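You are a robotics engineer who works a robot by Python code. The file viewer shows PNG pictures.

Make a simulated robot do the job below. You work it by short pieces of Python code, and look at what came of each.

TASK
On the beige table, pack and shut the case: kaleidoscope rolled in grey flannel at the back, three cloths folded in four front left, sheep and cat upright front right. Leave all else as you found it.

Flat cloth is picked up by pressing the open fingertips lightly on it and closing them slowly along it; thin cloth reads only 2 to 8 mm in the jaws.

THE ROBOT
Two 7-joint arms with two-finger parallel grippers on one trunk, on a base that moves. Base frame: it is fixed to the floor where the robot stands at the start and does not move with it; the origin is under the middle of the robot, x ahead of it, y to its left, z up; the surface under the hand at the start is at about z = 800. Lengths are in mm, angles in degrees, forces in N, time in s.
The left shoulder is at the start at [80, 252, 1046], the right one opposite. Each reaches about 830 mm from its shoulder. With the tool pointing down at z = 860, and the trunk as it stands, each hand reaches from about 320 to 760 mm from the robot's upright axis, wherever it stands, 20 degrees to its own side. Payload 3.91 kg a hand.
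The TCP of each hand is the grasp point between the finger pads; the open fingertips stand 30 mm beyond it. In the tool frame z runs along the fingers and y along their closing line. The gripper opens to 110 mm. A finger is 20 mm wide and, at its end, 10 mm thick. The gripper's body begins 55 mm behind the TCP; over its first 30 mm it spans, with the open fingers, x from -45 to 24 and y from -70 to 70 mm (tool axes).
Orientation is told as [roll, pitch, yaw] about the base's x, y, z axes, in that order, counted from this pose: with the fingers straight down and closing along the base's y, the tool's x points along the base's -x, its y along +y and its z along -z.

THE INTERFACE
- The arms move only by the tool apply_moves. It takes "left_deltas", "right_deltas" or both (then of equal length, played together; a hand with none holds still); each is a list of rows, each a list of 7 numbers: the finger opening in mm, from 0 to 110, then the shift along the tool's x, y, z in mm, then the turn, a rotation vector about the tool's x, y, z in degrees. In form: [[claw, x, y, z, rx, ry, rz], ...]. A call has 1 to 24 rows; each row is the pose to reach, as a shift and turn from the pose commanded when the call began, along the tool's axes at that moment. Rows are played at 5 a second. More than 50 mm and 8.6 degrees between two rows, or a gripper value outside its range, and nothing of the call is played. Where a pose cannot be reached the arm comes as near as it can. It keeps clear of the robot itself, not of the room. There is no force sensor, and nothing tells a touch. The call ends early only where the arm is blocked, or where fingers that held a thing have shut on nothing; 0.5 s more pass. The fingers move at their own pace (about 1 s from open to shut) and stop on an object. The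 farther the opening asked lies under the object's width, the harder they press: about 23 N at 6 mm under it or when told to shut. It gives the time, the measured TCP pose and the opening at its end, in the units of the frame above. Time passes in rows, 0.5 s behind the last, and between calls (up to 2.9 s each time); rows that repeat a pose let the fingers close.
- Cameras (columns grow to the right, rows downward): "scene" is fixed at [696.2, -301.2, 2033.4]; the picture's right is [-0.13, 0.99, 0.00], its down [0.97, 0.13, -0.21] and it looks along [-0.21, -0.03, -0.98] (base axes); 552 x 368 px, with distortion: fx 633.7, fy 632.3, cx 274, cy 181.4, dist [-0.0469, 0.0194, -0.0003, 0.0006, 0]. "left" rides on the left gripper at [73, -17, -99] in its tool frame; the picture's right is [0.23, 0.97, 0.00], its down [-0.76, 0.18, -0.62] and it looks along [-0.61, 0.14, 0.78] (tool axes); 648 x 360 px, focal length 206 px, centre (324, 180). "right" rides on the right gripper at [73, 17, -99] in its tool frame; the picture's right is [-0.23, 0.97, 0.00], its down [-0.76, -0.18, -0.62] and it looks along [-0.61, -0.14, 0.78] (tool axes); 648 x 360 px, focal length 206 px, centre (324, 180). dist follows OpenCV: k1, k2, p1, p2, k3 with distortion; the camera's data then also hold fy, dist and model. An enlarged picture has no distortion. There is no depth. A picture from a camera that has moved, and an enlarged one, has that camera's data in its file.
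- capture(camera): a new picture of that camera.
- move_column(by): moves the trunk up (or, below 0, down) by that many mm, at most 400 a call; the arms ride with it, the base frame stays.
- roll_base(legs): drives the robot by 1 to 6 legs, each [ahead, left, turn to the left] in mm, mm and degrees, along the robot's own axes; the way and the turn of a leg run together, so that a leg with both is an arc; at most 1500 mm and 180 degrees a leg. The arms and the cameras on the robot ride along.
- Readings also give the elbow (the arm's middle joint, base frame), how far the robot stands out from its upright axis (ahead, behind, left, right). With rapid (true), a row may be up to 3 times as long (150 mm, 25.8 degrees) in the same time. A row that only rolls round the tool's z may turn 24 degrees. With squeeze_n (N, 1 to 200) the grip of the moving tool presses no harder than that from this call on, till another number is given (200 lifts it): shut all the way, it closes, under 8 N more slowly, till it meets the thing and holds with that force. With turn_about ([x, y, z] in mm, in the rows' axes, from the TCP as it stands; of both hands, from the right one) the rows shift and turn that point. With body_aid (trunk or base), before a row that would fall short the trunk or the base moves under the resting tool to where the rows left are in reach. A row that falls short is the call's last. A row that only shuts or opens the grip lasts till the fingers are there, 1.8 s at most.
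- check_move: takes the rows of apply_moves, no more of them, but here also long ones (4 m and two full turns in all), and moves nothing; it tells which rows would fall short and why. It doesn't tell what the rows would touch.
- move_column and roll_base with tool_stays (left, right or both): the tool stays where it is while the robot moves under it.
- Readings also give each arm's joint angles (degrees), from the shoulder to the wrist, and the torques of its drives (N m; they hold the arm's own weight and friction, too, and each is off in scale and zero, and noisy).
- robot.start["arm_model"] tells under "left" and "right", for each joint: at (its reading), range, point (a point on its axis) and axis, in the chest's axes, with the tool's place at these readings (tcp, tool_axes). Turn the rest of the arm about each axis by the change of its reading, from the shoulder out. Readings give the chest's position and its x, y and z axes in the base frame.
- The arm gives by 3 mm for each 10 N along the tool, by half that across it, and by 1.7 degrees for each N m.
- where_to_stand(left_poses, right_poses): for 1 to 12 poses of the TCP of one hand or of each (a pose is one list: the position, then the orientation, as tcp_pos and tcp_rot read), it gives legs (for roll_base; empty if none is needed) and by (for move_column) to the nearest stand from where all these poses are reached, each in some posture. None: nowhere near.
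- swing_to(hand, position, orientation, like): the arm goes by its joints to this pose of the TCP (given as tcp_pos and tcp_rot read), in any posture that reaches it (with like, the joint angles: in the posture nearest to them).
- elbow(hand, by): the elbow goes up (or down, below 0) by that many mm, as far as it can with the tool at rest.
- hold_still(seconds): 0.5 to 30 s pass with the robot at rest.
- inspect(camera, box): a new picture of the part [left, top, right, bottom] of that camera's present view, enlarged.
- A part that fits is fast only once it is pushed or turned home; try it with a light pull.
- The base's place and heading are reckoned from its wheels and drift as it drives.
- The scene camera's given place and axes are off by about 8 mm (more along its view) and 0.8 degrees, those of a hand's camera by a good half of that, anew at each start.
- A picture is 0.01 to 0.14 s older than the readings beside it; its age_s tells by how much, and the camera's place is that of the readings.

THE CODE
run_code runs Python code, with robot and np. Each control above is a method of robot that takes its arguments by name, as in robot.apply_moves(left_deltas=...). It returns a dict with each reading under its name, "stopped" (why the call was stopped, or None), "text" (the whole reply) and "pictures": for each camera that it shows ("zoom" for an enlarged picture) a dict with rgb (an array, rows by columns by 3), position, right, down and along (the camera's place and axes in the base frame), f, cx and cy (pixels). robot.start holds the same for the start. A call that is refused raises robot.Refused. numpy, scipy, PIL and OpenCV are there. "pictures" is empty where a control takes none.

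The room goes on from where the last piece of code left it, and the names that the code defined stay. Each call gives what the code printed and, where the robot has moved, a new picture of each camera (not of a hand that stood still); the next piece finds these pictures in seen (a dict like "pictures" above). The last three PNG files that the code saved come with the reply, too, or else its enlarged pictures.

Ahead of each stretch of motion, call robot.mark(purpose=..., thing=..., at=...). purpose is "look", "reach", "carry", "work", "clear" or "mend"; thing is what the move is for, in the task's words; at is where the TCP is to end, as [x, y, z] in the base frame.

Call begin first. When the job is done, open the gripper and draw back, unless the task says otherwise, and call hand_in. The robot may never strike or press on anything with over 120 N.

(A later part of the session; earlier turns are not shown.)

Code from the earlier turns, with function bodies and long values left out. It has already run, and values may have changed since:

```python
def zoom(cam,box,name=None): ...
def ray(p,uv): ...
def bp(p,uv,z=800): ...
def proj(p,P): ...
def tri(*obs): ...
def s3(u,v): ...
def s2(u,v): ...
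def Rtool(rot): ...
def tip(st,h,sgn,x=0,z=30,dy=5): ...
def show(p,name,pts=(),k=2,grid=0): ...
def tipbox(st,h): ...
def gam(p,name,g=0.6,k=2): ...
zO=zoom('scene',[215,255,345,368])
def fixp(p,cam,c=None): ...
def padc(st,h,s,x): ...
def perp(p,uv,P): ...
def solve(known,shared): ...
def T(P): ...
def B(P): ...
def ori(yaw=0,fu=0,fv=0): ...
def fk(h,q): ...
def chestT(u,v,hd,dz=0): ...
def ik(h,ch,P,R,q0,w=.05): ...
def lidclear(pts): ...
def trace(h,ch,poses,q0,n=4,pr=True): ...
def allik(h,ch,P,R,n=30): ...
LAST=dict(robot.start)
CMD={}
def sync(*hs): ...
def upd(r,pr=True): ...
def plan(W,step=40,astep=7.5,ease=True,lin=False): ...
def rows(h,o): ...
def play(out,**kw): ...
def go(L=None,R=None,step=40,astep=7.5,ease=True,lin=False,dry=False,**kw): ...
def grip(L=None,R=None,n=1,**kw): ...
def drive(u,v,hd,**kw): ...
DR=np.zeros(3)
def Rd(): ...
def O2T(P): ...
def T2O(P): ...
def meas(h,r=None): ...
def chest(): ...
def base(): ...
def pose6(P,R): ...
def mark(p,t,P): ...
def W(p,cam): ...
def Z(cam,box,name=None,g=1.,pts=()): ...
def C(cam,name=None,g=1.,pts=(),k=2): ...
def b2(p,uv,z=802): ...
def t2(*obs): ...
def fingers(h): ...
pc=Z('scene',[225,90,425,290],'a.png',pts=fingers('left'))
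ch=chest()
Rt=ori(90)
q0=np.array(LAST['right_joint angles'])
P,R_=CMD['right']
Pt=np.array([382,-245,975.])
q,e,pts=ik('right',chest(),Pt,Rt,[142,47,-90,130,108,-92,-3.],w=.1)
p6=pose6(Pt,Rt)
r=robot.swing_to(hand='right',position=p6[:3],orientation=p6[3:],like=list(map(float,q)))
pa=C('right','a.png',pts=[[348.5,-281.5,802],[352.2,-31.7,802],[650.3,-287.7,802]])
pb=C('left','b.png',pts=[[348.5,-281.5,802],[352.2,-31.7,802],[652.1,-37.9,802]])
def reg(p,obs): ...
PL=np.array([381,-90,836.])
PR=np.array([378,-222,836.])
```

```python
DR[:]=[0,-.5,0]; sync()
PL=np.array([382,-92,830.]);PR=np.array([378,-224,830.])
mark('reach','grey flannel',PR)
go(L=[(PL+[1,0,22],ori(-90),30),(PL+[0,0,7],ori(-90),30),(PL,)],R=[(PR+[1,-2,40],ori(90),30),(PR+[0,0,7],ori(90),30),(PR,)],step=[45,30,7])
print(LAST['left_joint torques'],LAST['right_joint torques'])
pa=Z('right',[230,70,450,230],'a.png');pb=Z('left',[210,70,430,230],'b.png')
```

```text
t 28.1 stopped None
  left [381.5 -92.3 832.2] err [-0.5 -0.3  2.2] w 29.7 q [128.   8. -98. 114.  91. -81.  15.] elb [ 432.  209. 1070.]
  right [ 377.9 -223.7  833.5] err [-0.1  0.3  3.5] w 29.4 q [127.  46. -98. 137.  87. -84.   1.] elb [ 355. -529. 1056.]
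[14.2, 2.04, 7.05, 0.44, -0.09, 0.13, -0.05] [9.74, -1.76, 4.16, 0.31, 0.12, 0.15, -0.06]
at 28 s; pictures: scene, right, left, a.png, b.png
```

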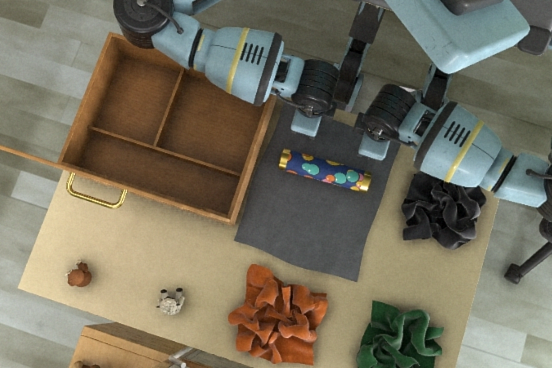

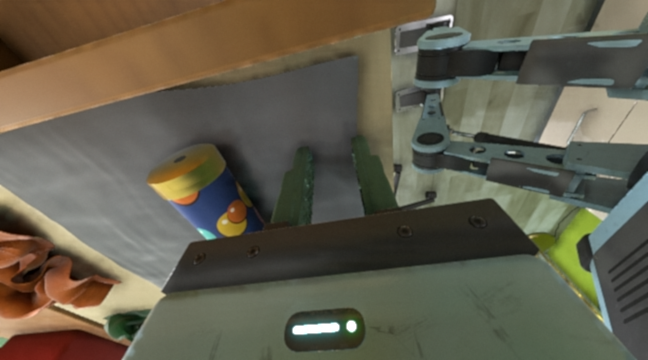

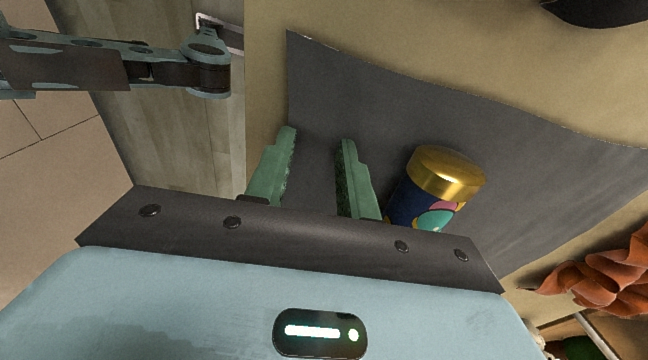

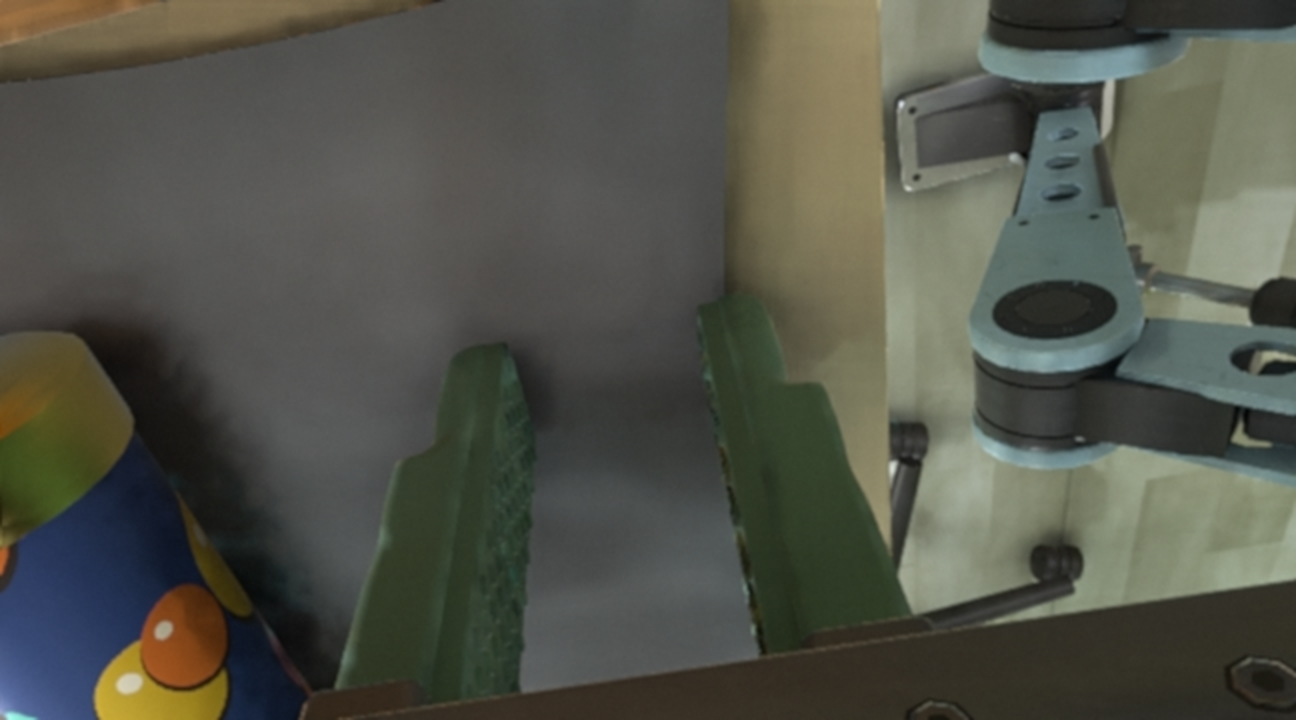

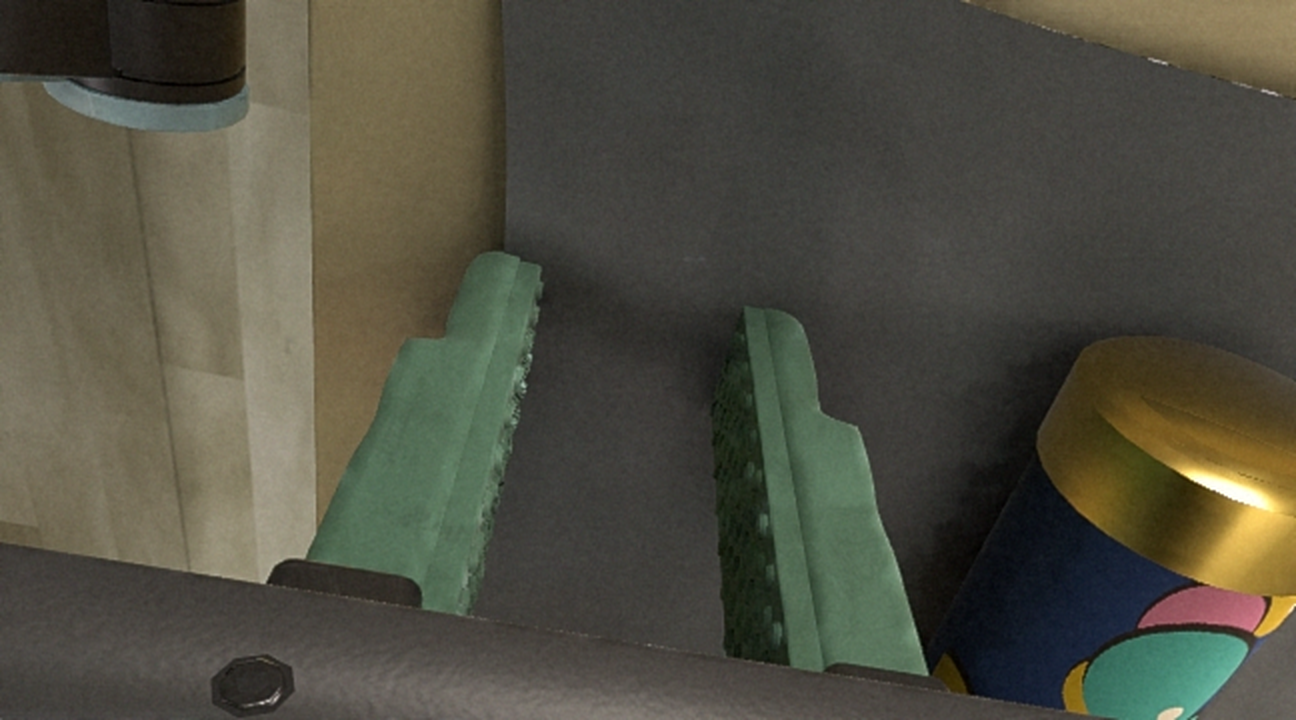

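```python
def pinch(spec,g0,zs=None):
    """spec: hand -> shift of the TCP while closing (keeps the inner finger still)"""
    gs=list(np.arange(g0-6,11,-6.))+[0,0]
    fr=[min(1,(g0-g)/(g0-2.)) for g in gs]; fr[-2]=(fr[-3]+1)/2
    out={h:[(CMD[h][0]+np.array(d,float)*f,CMD[h][1],g) for g,f in zip(gs,fr)] for h,d in spec.items()}
    return play(out)
mark('work','grey flannel',PR+[13,0,1])
pinch({'left':[13,0,.5],'right':[13,0,1.5]},30)
pa=Z('right',[230,70,450,230],'a.png');pb=Z('left',[210,70,430,230],'b.png')
```

```text
t 29.4 stopped None
  left [394.2 -93.1 832.3] err [-0.8 -1.1  1.8] w 2.7 q [128.   8. -98. 112.  92. -81.  12.] elb [ 432.  210. 1068.]
  right [ 389.8 -223.2  833.5] err [-1.2  0.8  2. ] w 3.0 q [127.  45. -98. 134.  88. -84.  -1.] elb [ 355. -528. 1056.]
at 29 s; pictures: scene, right, left, a.png, b.png
```

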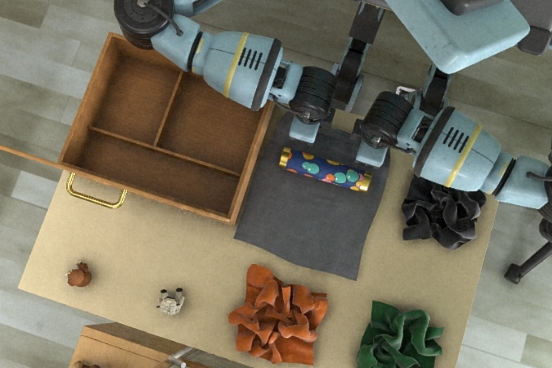

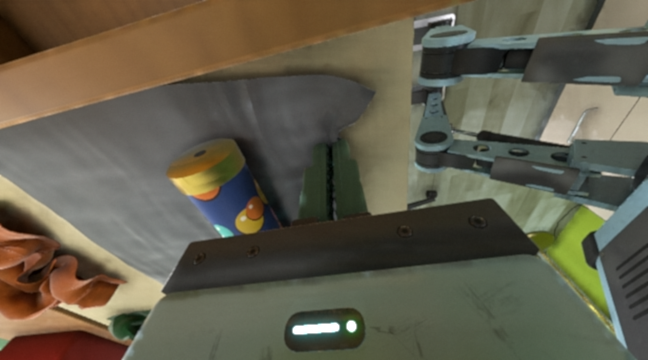

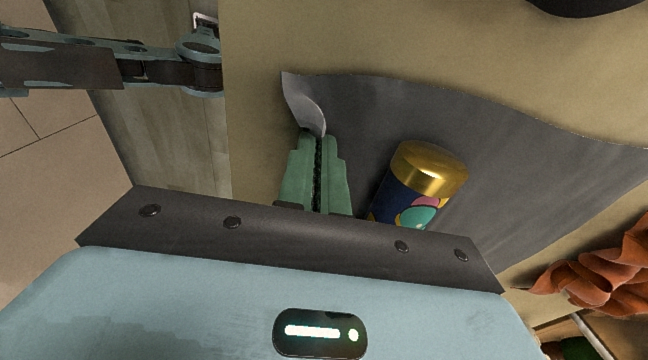

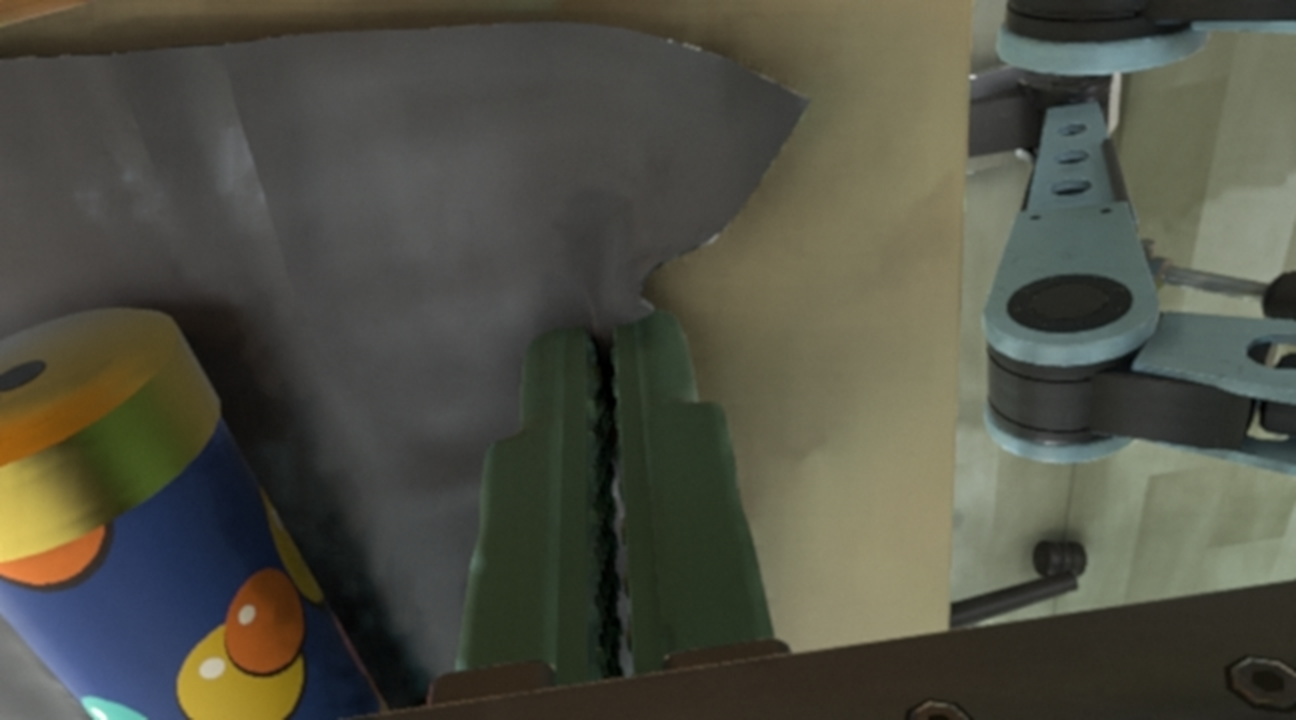

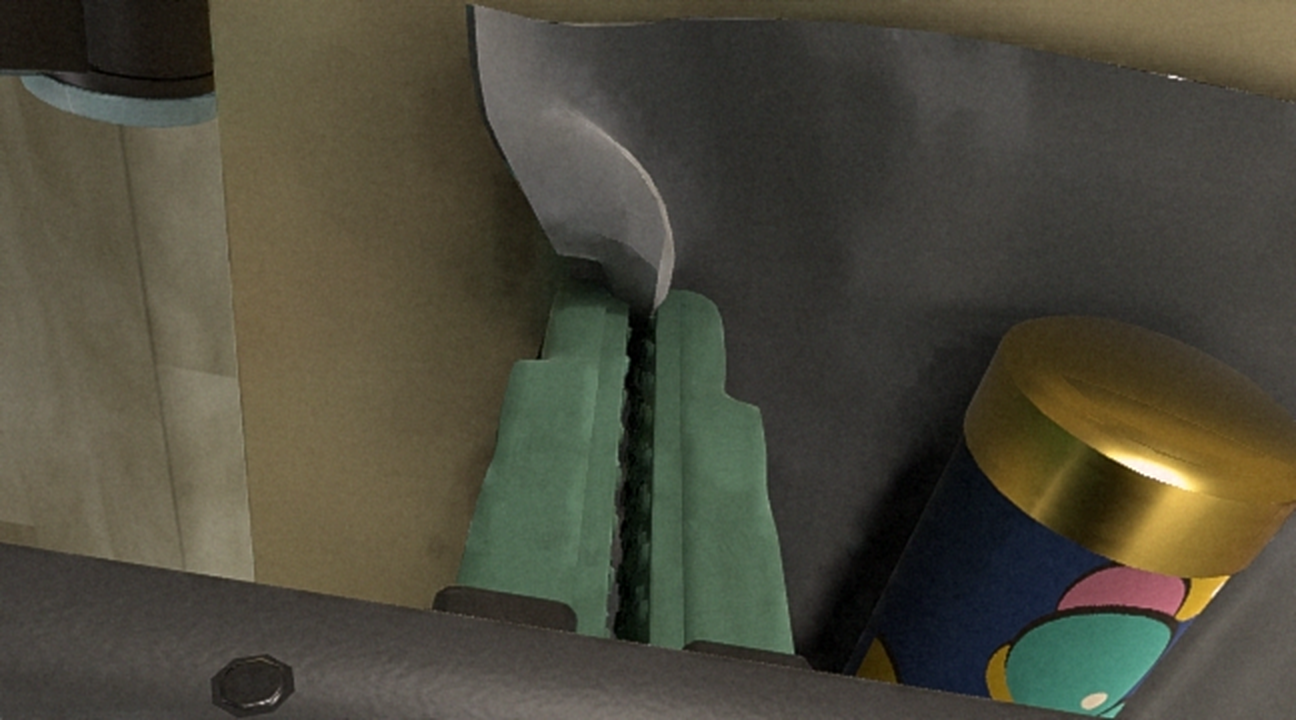

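```python
def tp(tipP,R,g=None): return (np.array(tipP,float)-30*R[:,2],R,g)
def invol(uk,L,v,yaw,end):
    out=[]
    for ph,fu in[(25,0),(50,3),(75,10),(100,17),(130,25)]:
        a=np.radians(ph); r=23.5; s=L-r*a
        p=np.array([uk,825])+r*np.array([-np.sin(a),-np.cos(a)])+s*np.array([-np.cos(a),np.sin(a)])
        out.append(tp([p[0],v,p[1]+1],ori(yaw,fu)))
    out.append(tp([end-17,v,858],ori(yaw,32)))
    out.append(tp([end,v,853],ori(yaw,35)))
    return out
pl=invol(463,69,-93,-90,492);pr_=invol(469,79,-223,90,488)
mark('work','grey flannel',pr_[-1][0])
go(L=pl,R=pr_,step=14)
pc=Z('scene',[225,90,425,290],'c.png')
pa=Z('right',[130,40,450,230],'a.png');pb=Z('left',[210,40,530,230],'b.png')
```

```text
t 32.6 stopped None
  left [508.4 -94.1 878. ] err [-0.8 -1.1  0.4] w 2.4 q [ 122.   -2.  -89.   57.  119. -107.  -27.] elb [ 431.  152. 1036.]
  right [ 505.3 -223.   877.1] err [ 0.1 -0.  -0.5] w 2.4 q [ 125.   29.  -94.   82.  121. -107.  -34.] elb [ 406. -449. 1051.]
at 33 s; pictures: scene, right, left, c.png, a.png, b.png
```

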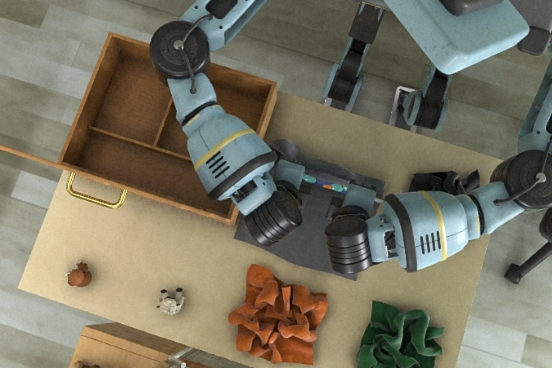

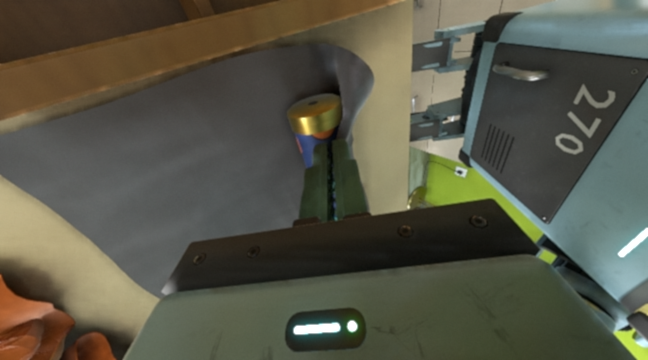

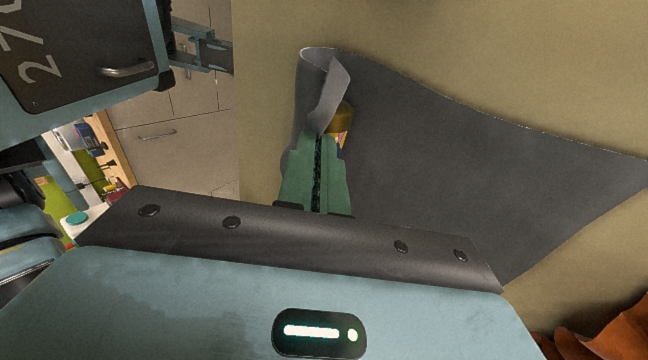

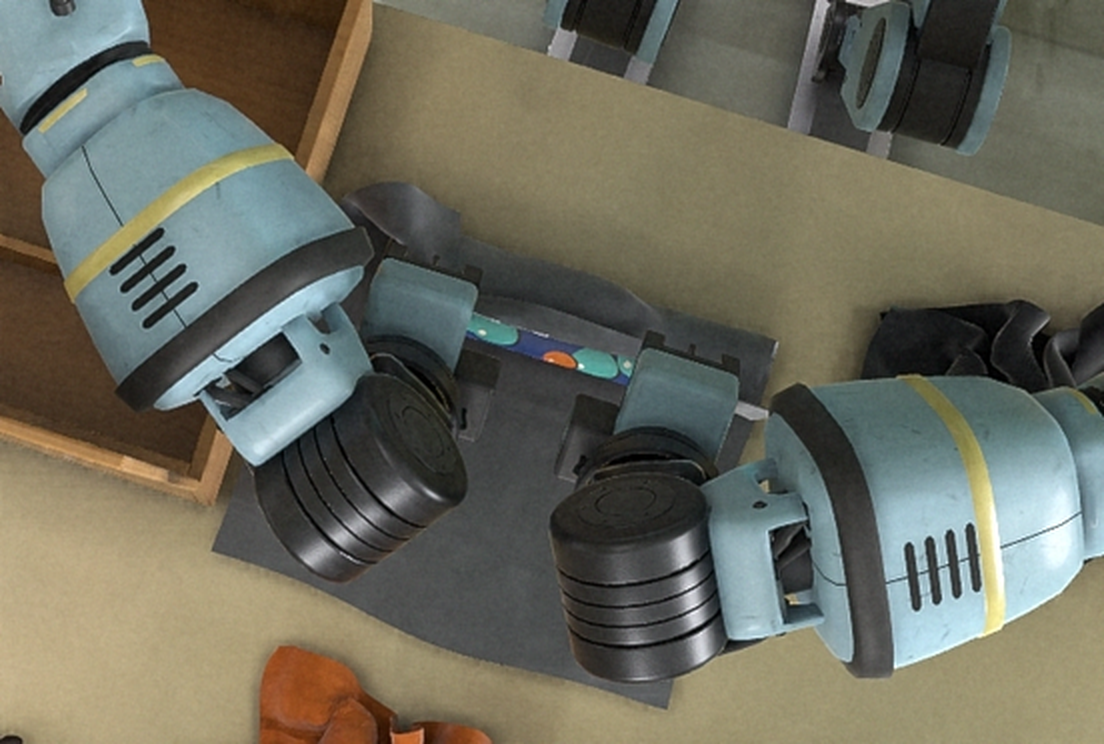

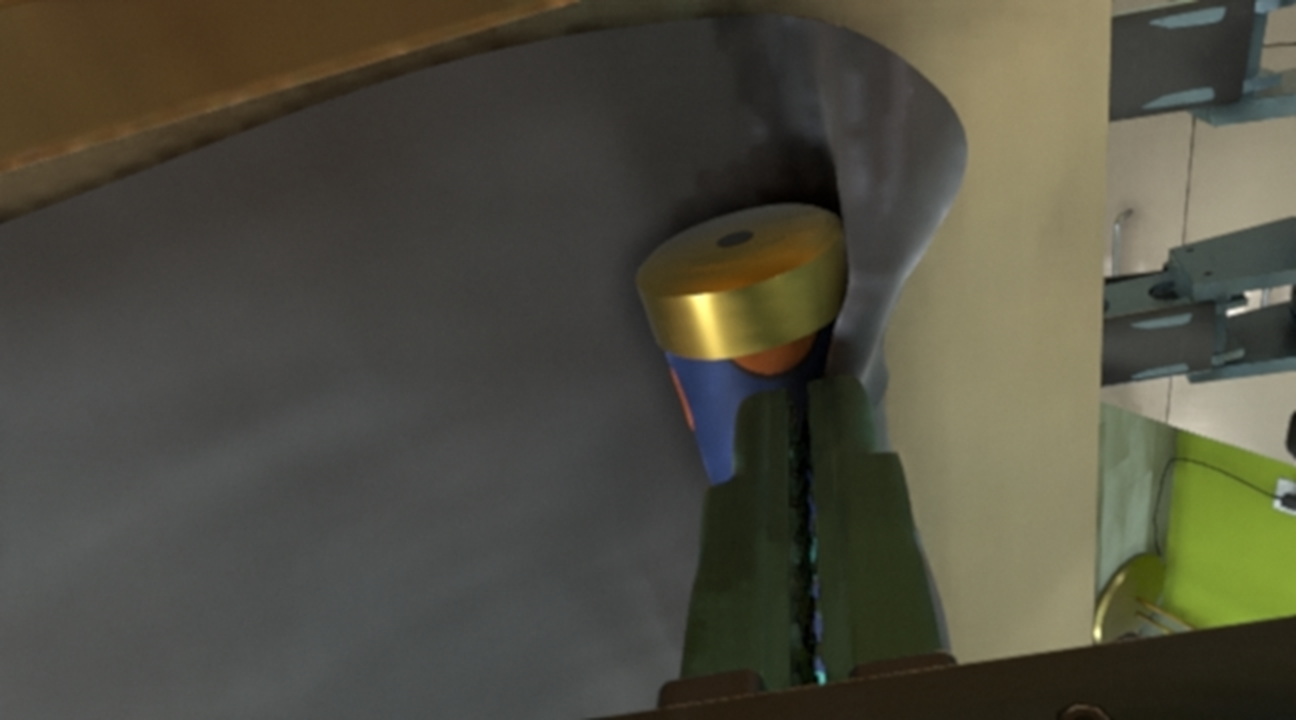

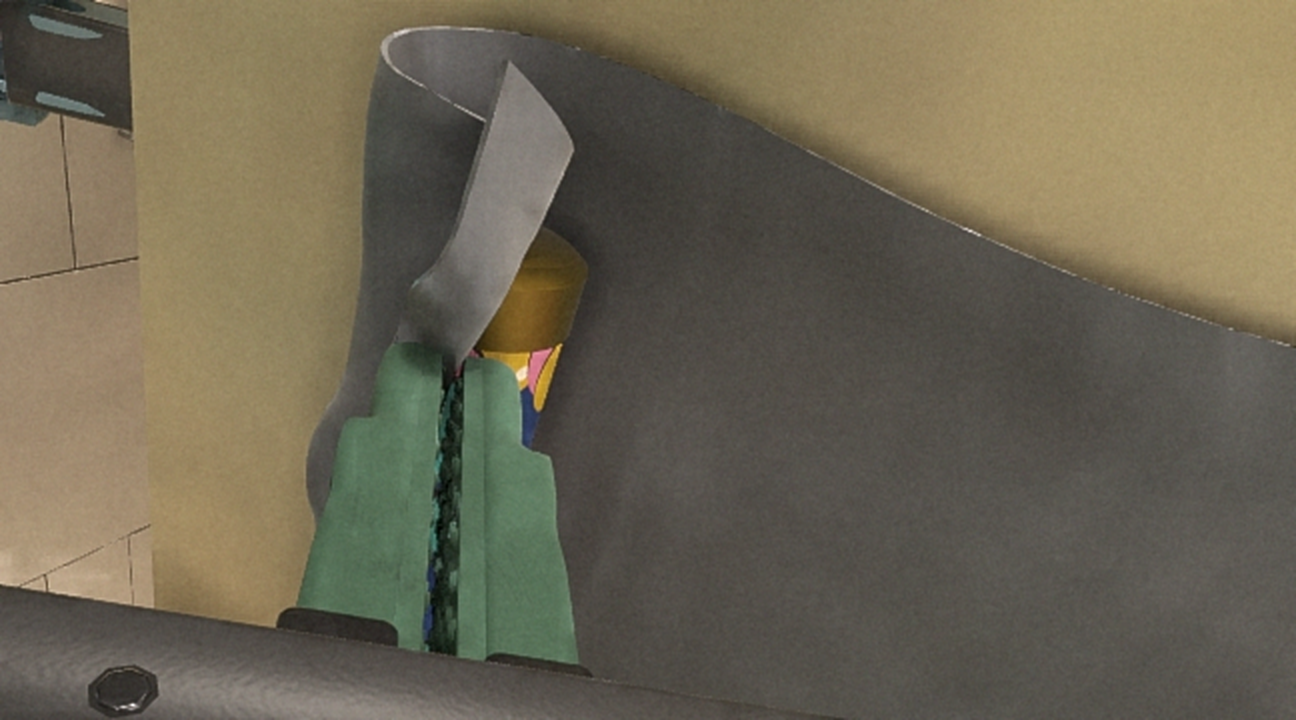

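```python
print('cap R',b2(pa,(738,240),825),'cap L edge',b2(pb,(588,275),825),'scene far edge',b2(pc,(480,338),825),b2(pc,(620,386),825),'flap edge',b2(pc,(545,335),850))
print([b2(pc,uv,815) for uv in [(385,182),(462,213),(460,235),(600,275),(775,342)]])
pc2=Z('scene',[270,125,410,225],'c.png',.6)
pa2=Z('right',[270,30,410,170],'a.png',.6)
```

```text
cap R [ 477.2 -251.8  825. ] cap L edge [500.  -72.1 825. ] scene far edge [ 498.  -190.9  825. ] [ 499.7 -113.4  825. ] flap edge [ 491.2 -159.1  850. ]
[array([ 430.5, -265.3,  815. ]), array([ 434. , -220.8,  815. ]), array([ 445.8, -218.1,  815. ]), array([ 443.5, -140.6,  815. ]), array([449.5, -41.8, 815. ])]
at 33 s; pictures: c.png, a.png
```

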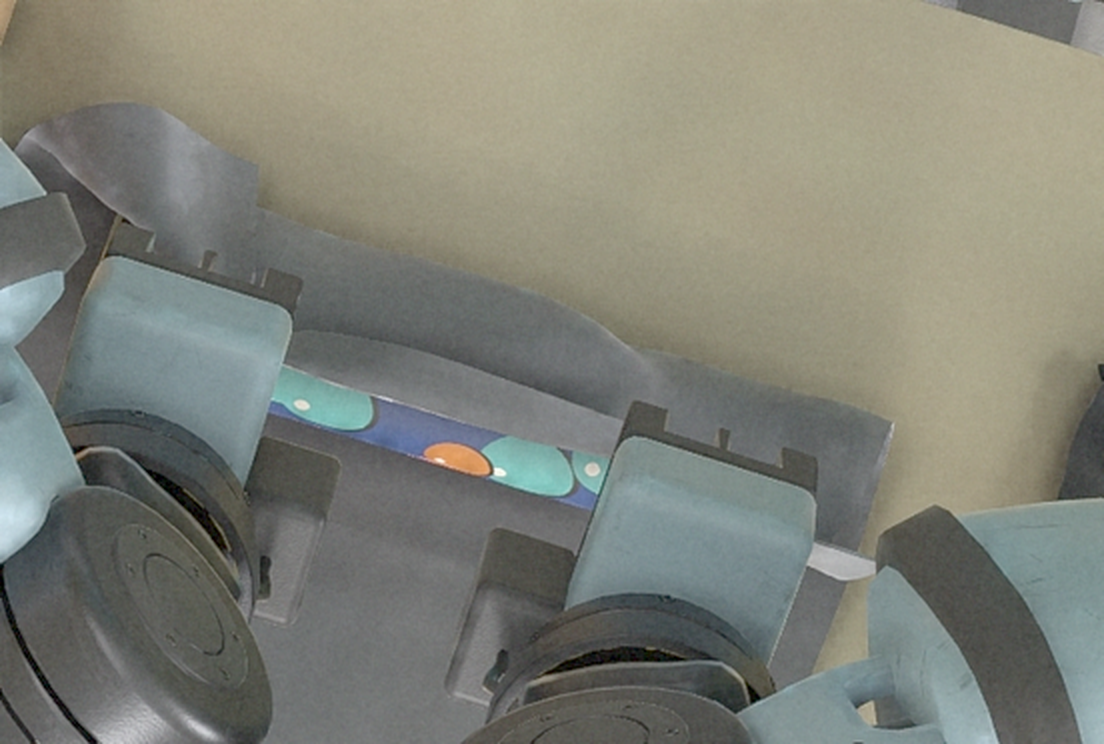

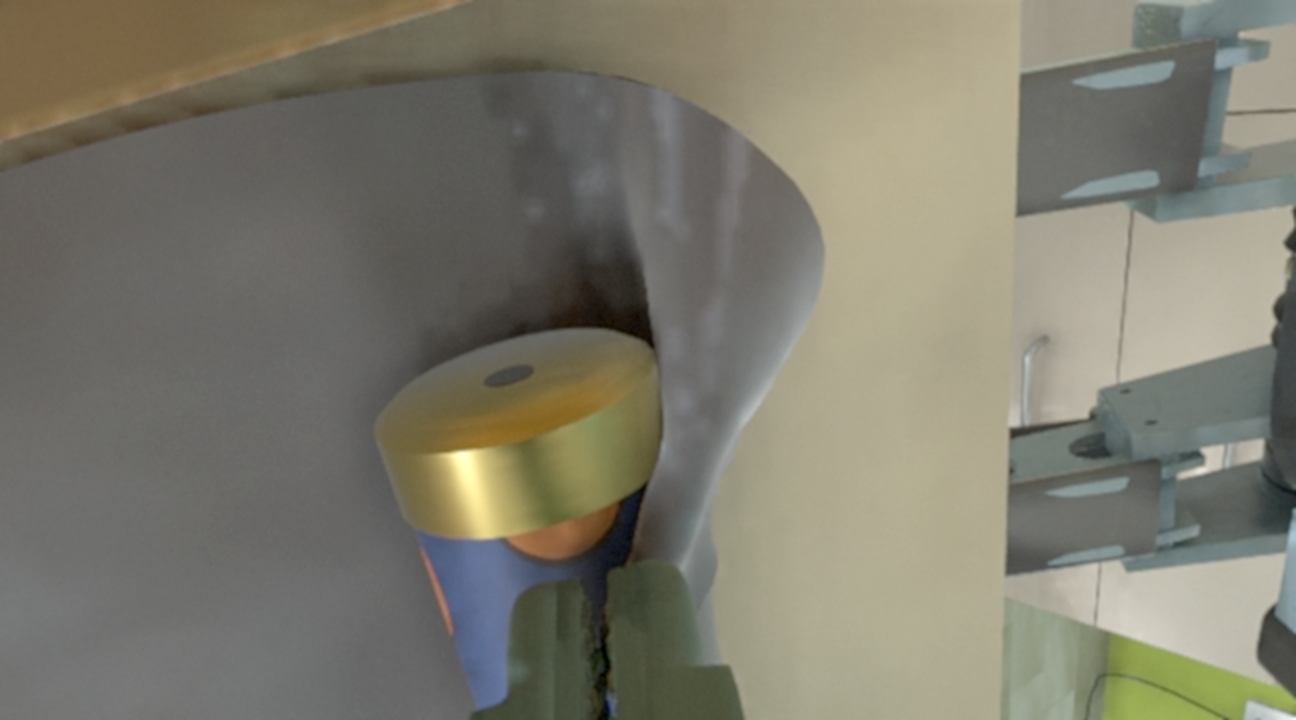

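```python
pl=[tp([504,-93,850],ori(-90,30)),tp([515,-93,843],ori(-90,23))]
pr_=[tp([502,-224,851],ori(90,30)),tp([514,-225,844],ori(90,23))]
mark('work','grey flannel',pr_[-1][0])
go(L=pl,R=pr_,step=10)
grip(L=24,R=24)
mark('clear','grey flannel',[490,-225,905])
go(L=[tp([524,-93,856],ori(-90,18)),tp([505,-93,878],ori(-90,4))],R=[tp([523,-225,857],ori(90,18)),tp([500,-228,880],ori(90,4))],step=20)
pc=Z('scene',[270,125,410,225],'c.png',.6)
pa=Z('right',[130,40,450,230],'a.png',.7);pb=Z('left',[210,40,530,230],'b.png',.7)
```

```text
t 33.9 stopped None
  left [525.9 -94.  871.1] err [-0.8 -1.   0.5] w 2.4 q [124.   1. -92.  64. 113. -99. -26.] elb [ 432.  165. 1052.]
  right [ 525.1 -224.4  871.9] err [-0.6  0.6  0.3] w 2.4 q [ 127.   31.  -95.   87.  112. -100.  -34.] elb [ 400. -460. 1062.]
t 34.4 stopped None
  left [526.1 -93.9 870.9] err [-0.6 -0.9  0.3] w 24.3 q [124.   1. -92.  64. 113. -99. -26.] elb [ 432.  165. 1052.]
  right [ 525.4 -225.2  871.8] err [-0.3 -0.2  0.2] w 24.6 q [ 127.   31.  -95.   86.  112. -100.  -34.] elb [ 400. -460. 1061.]
t 35.8 stopped None
  left [507.1 -93.9 907.8] err [ 0.  -0.9 -0.1] w 24.3 q [133.   7. -93.  86. 104. -90. -12.] elb [ 428.  201. 1099.]
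  right [ 502.3 -228.2  909.5] err [ 0.2 -0.2 -0.4] w 24.6 q [134.  39. -94. 107. 103. -92. -22.] elb [ 372. -502. 1093.]
at 36 s; pictures: scene, right, left, c.png, a.png, b.png
```

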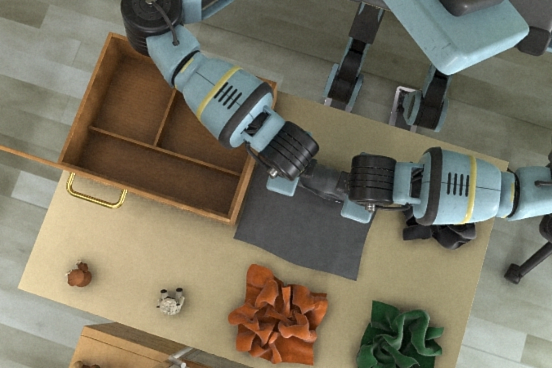

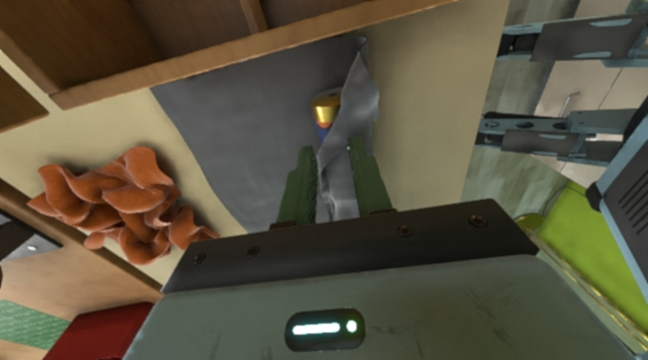

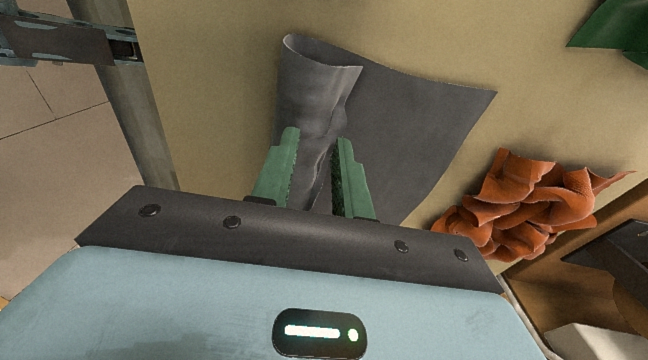

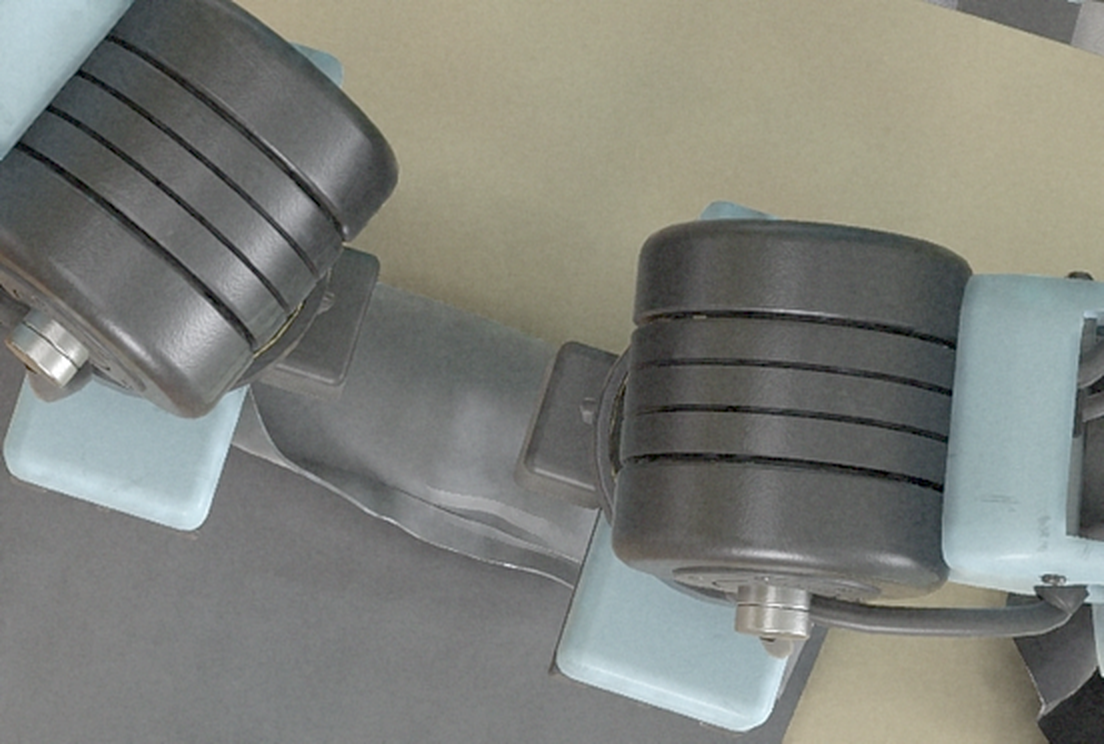

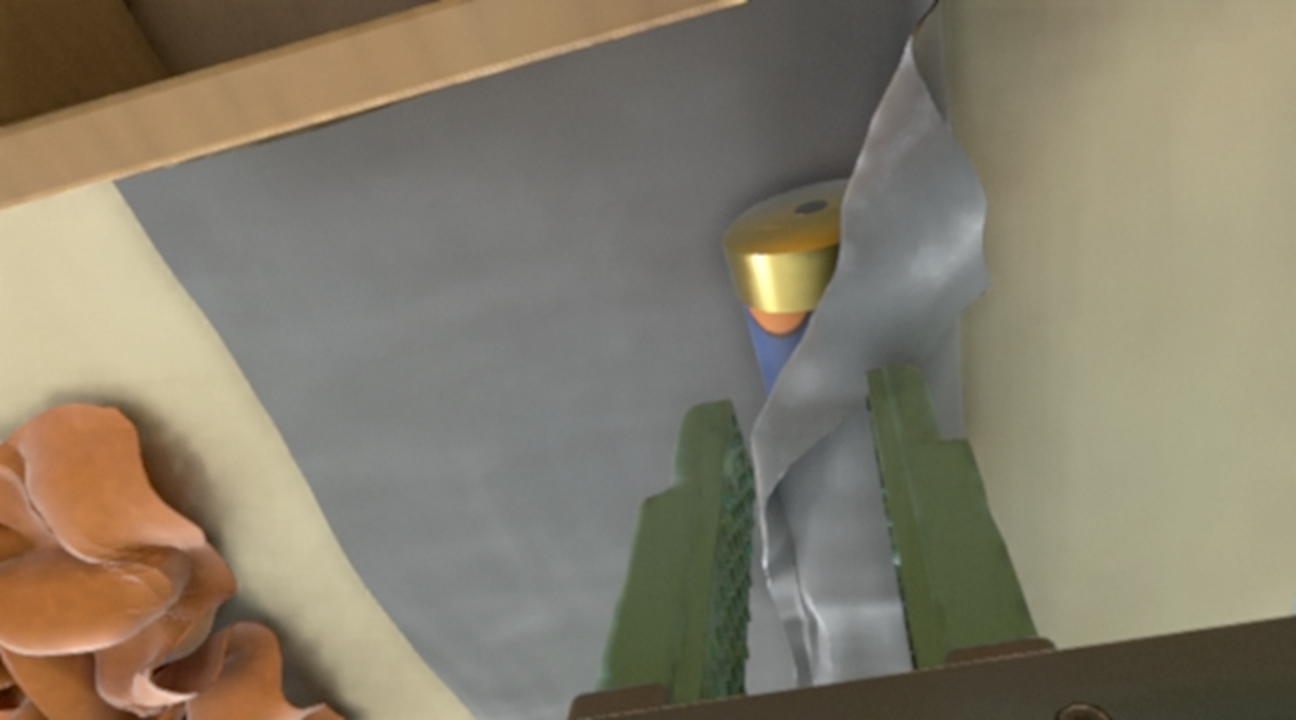

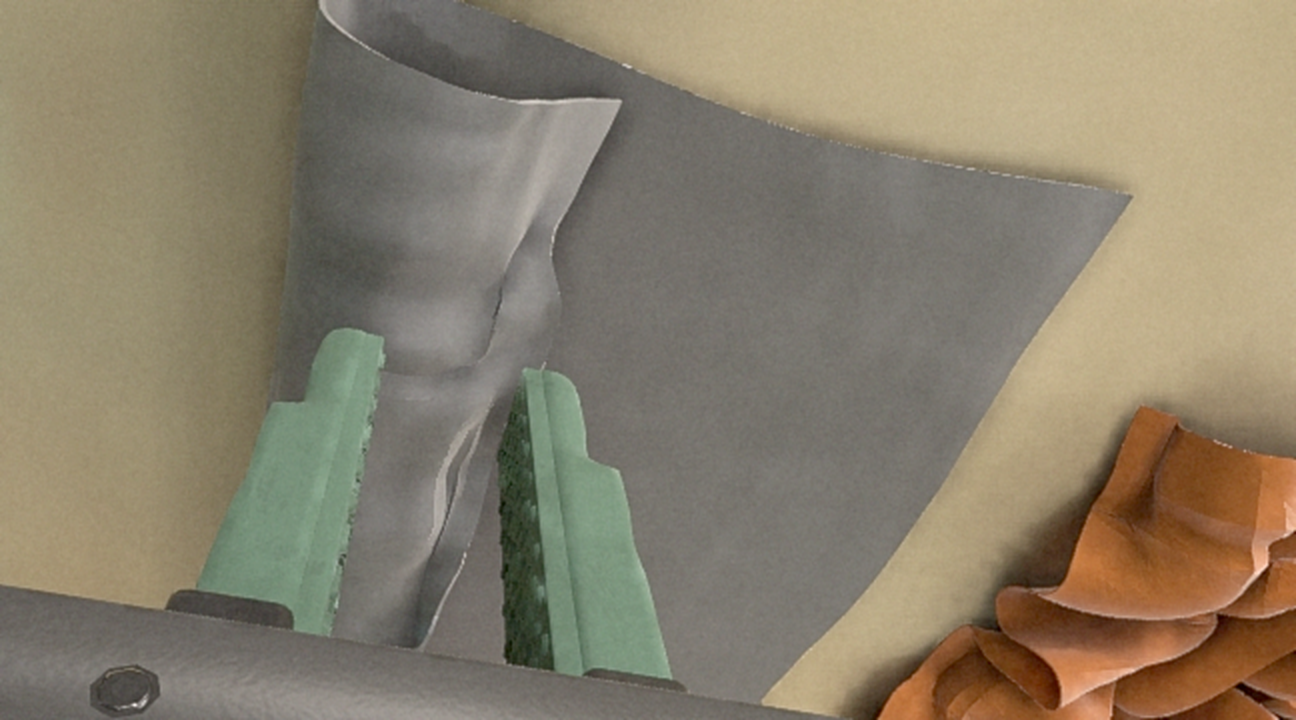

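```python
print('eye',b2(pa,(812,207),825.5),'far side',b2(pa,(724,243),825),'near side',b2(pa,(962,420),830),'L near',b2(pb,(280,350),830),'scene near',b2(pc,(450,310),825),'edge',b2(pc,(430,545),845),'corner',b2(pb,(621,100),820))
zOt=W(zO,'scene'); print('orange',[b2(zOt,uv,815) for uv in [(370,60),(490,100),(570,185),(700,200),(858,252)]])
def stroke(u0,v,yaw,zc,Rr=25.,b0=-42,b1=38,press=3.,fu=-20,a=6.,rho=4.):
    R=ori(yaw,fu); ez=R[:,2]; ey=np.array([np.cos(np.radians(fu)),0,-np.sin(np.radians(fu))])
    def tcp(s,b,side,extra=0):
        b=np.radians(b); c=np.array([u0+s,v,zc])+(Rr+rho)*np.array([np.sin(b),0,np.cos(b)])
        n=np.array([np.sin(b/2),0,np.cos(b/2)])
        return c-side*a*ey-(30-rho)*ez+n*(extra-press)
    pts=[tcp(0,b0,1,16),tcp(0,b0,1)]
    for b in np.linspace(b0,fu,3)[1:]: pts.append(tcp((Rr+rho)*np.radians(b-b0),b,1))
    for b in np.linspace(fu,b1,5): pts.append(tcp((Rr+rho)*np.radians(b-b0)+2*a,b,-1))
    s=(Rr+rho)*np.radians(b1-b0)+2*a
    pts.append(tcp(s,b1,-1,22))
    return [(p,R,0) for p in pts],u0+s
pth,u1=stroke(489,-162,90,826.3,Rr=24.3)
print(np.array([p[0] for p in pth]),u1)
```

```text
eye [ 487.8 -252.1  825.5] far side [ 509.5 -249.   825. ] near side [ 459.4 -189.6  830. ] L near [ 463.2 -117.8  830. ] scene near [ 458.5 -161.   825. ] edge [ 523.8 -147.8  845. ] corner [527.7 -46.9 820. ]
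orange [array([ 683.4, -239.2,  815. ]), array([ 683.5, -202.1,  815. ]), array([ 699.6, -172.3,  815. ]), array([ 691.9, -135. ,  815. ]), array([691.9, -86.9, 815. ])]
[[ 450.9 -162.   881.8]
 [ 456.6 -162.   866.9]
 [ 466.1 -162.   870. ]
 [ 476.2 -162.   872.3]
 [ 499.5 -162.   876.4]
 [ 513.2 -162.   878. ]
 [ 527.1 -162.   877.7]
 [ 540.8 -162.   875.8]
 [ 553.7 -162.   872.2]
 [ 560.9 -162.   893. ]] 540.5142542651516
at 36 s; pictures: none, as the robot has not moved
```

```python
Lpark=([590,-5,915],ori(-90,0,0),30)
trace('left',chest(),[Lpark[:2]],LAST['left_joint angles'])
pth,u1=stroke(487.5,-162,90,826.3,Rr=24.3)
mark('work','kaleidoscope in grey flannel',pth[-2][0])
go(L=[([545,-45,915],ori(-90),30),Lpark],R=[([470,-195,900],ori(90,-10),0),pth[0]],step=35)
go(R=pth[1:-1],step=9,lin=True)
pc=Z('scene',[230,125,410,295],'c.png',.6)
pb=Z('left',[130,40,450,230],'b.png',.7)
```

```text
left [590  -5 915] err 0.0 [133.  16. -94.  79. 100. -90. -27.] elb [ 423.  255. 1099.] lid 296
t 37.3 stopped None
  left [590.5  -5.8 915.3] err [ 0.5 -0.8  0.3] w 30.5 q [133.  16. -94.  79. 100. -90. -28.] elb [ 423.  253. 1099.]
  right [ 448.9 -162.2  881.9] err [-0.5 -0.2  0.1] w 0.0 q [134.  33. -97. 131.  76. -86.   9.] elb [ 391. -470. 1094.]
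t 40.4 stopped None
  left [589.6  -6.  915. ] err [-0.4 -1.   0. ] w 30.5 q [133.  16. -94.  79. 100. -90. -27.] elb [ 423.  253. 1099.]
  right [ 553.1 -161.8  877.2] err [0.9 0.2 5. ] w 0.0 q [132.  30. -98. 110.  76. -80.  -8.] elb [ 399. -456. 1087.]
at 41 s; pictures: scene, right, left, c.png, b.png
```

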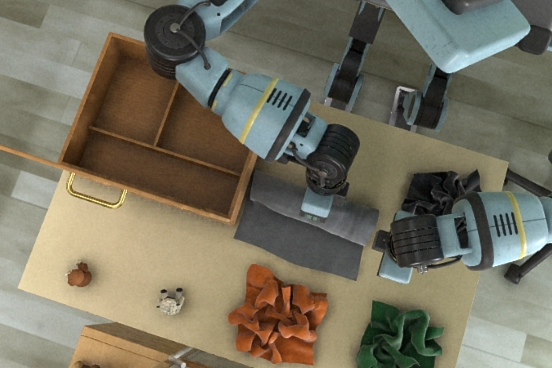

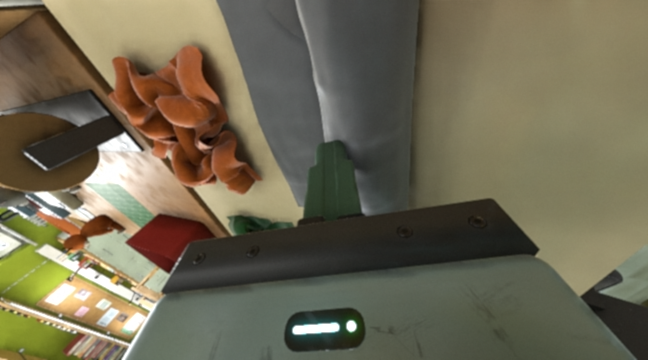

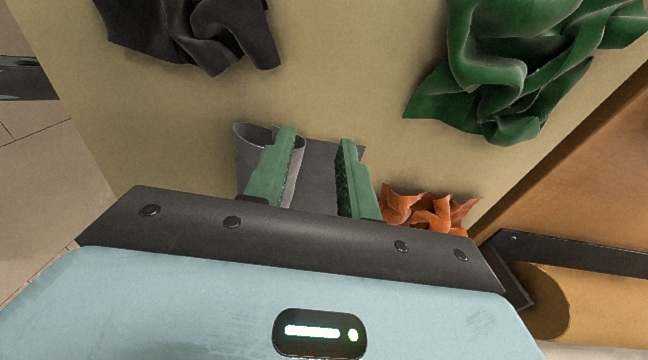

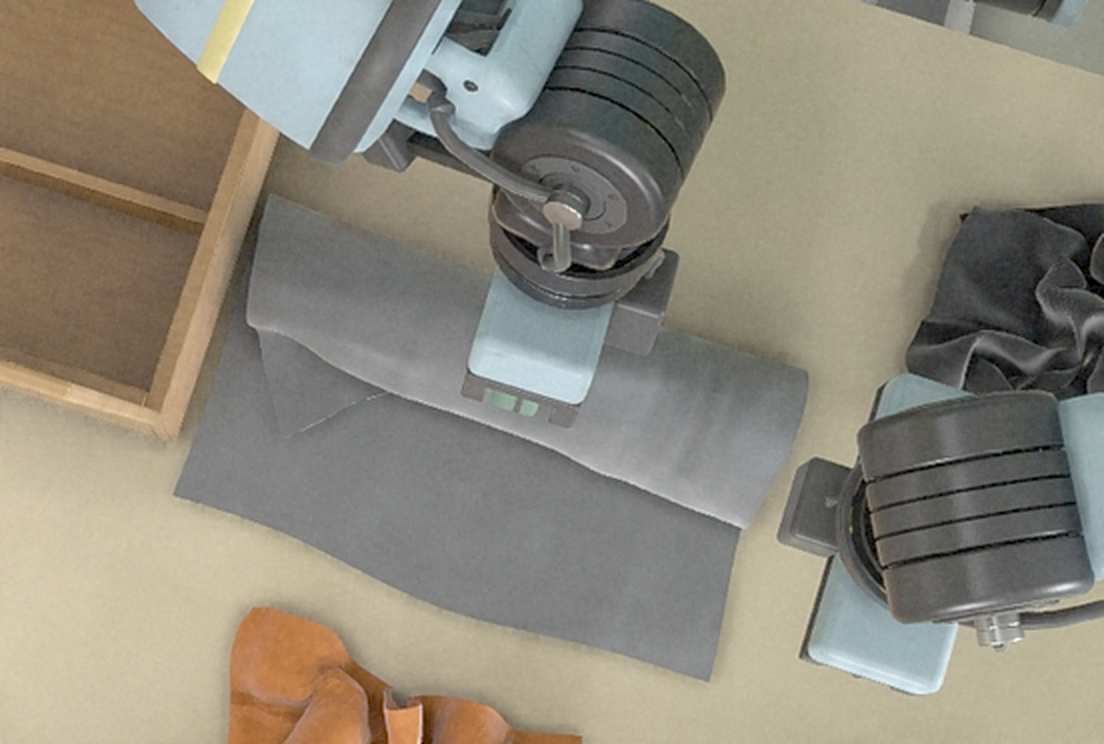

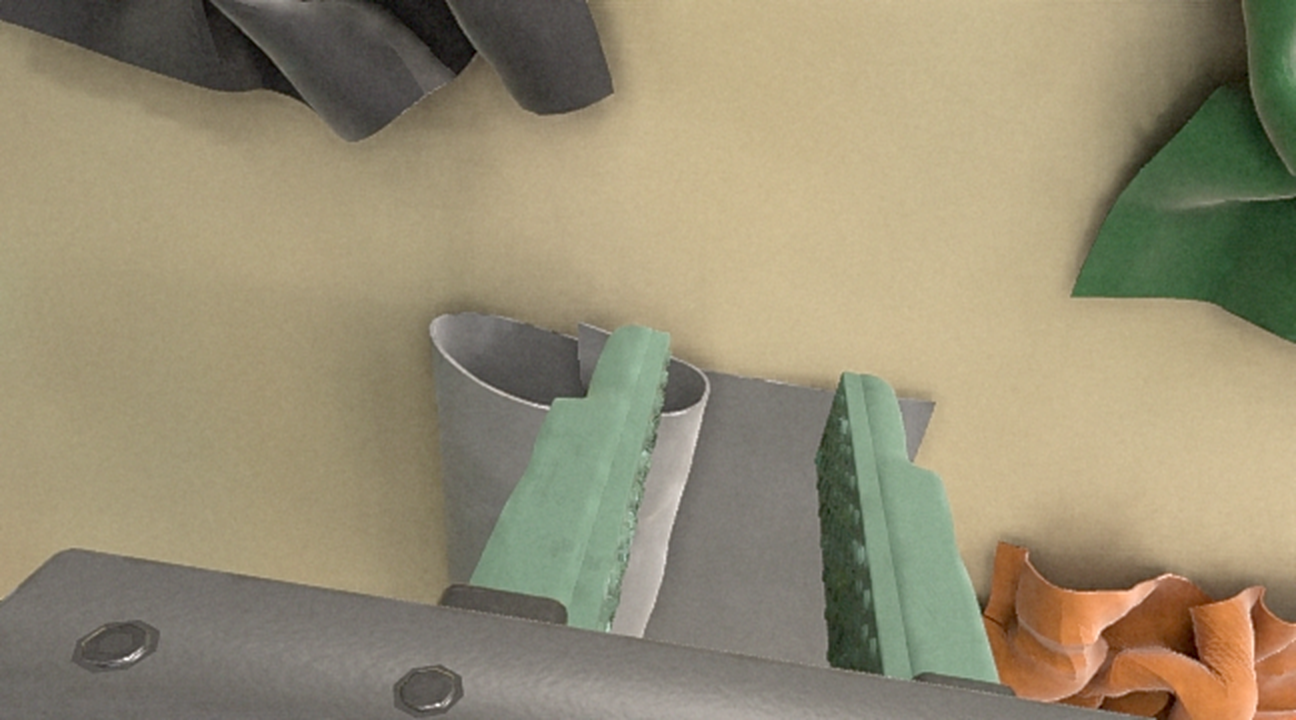

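```python
print('near',[b2(pc,uv,822) for uv in [(268,194),(400,243),(490,275),(680,333),(806,372)]])
print('far',[b2(pc,uv,826) for uv in [(250,325),(390,393),(470,420),(560,455),(745,528)]])
print('sheet end',[b2(pc,uv,802) for uv in [(175,495),(450,610),(711,682)]])
```

```text
near [array([ 506.4, -292.3,  822. ]), array([ 509.3, -229. ,  822. ]), array([ 510.7, -186.3,  822. ]), array([509.4, -98. , 822. ]), array([508.8, -39.8, 822. ])]
far [array([ 566.1, -280.7,  826. ]), array([ 575.7, -212.2,  826. ]), array([ 576.2, -175. ,  826. ]), array([ 578.6, -132.7,  826. ]), array([584.1, -46.2, 826. ])]
sheet end [array([ 646.1, -290.2,  802. ]), array([ 656.5, -157.7,  802. ]), array([650.8, -38.6, 802. ])]
at 41 s; pictures: none, as the robot has not moved
```

```python
pth1,_=stroke(489,-162,90,827,Rr=24.3,b1=48)
pth2,u2=stroke(550,-162,90,828,Rr=24.8,b0=-42,b1=38)
print(pth1[-2][0],pth1[-1][0],pth2[0][0],u2)
mark('work','kaleidoscope in grey flannel',pth2[-2][0])
go(R=[(pth1[-2][0],pth1[-2][1],0)],step=8,ease=False)
go(R=[pth1[-1],([545,-162,897],),pth2[0]],step=25)
go(R=pth2[1:-1],step=10,lin=True)
pc=Z('scene',[230,125,410,295],'c.png',.6)
pb=Z('left',[200,90,400,210],'b.png',.7)
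```

```text
[ 562.  -162.   869.7] [ 571.  -162.   889.8] [ 511.5 -162.   883.9] 602.2123859659494
t 41.2 stopped None
  left [589.8  -6.1 915.1] err [-0.2 -1.1  0.1] w 30.5 q [133.  16. -94.  79. 100. -90. -27.] elb [ 423.  253. 1099.]
  right [ 561.8 -162.3  869.5] err [-0.2 -0.3 -0.2] w 0.0 q [131.  30. -99. 108.  75. -79. -10.] elb [ 400. -454. 1082.]
t 42.7 stopped None
  left [589.9  -6.1 915.1] err [-0.1 -1.1  0.1] w 30.5 q [133.  16. -94.  79. 100. -90. -27.] elb [ 423.  253. 1099.]
  right [ 511.1 -161.9  883.6] err [-0.5  0.1 -0.3] w 0.0 q [133.  32. -98. 119.  76. -82.  -2.] elb [ 393. -465. 1094.]
t 45.5 stopped None
  left [589.9  -6.2 915.1] err [-0.1 -1.2  0.1] w 30.5 q [133.  16. -94.  79. 100. -90. -27.] elb [ 423.  254. 1100.]
  right [ 615.9 -162.1  873.5] err [ 0.1 -0.1 -0.8] w 0.0 q [130.  26. -98.  95.  77. -77. -19.] elb [ 409. -435. 1079.]
at 46 s; pictures: scene, right, c.png, b.png
```

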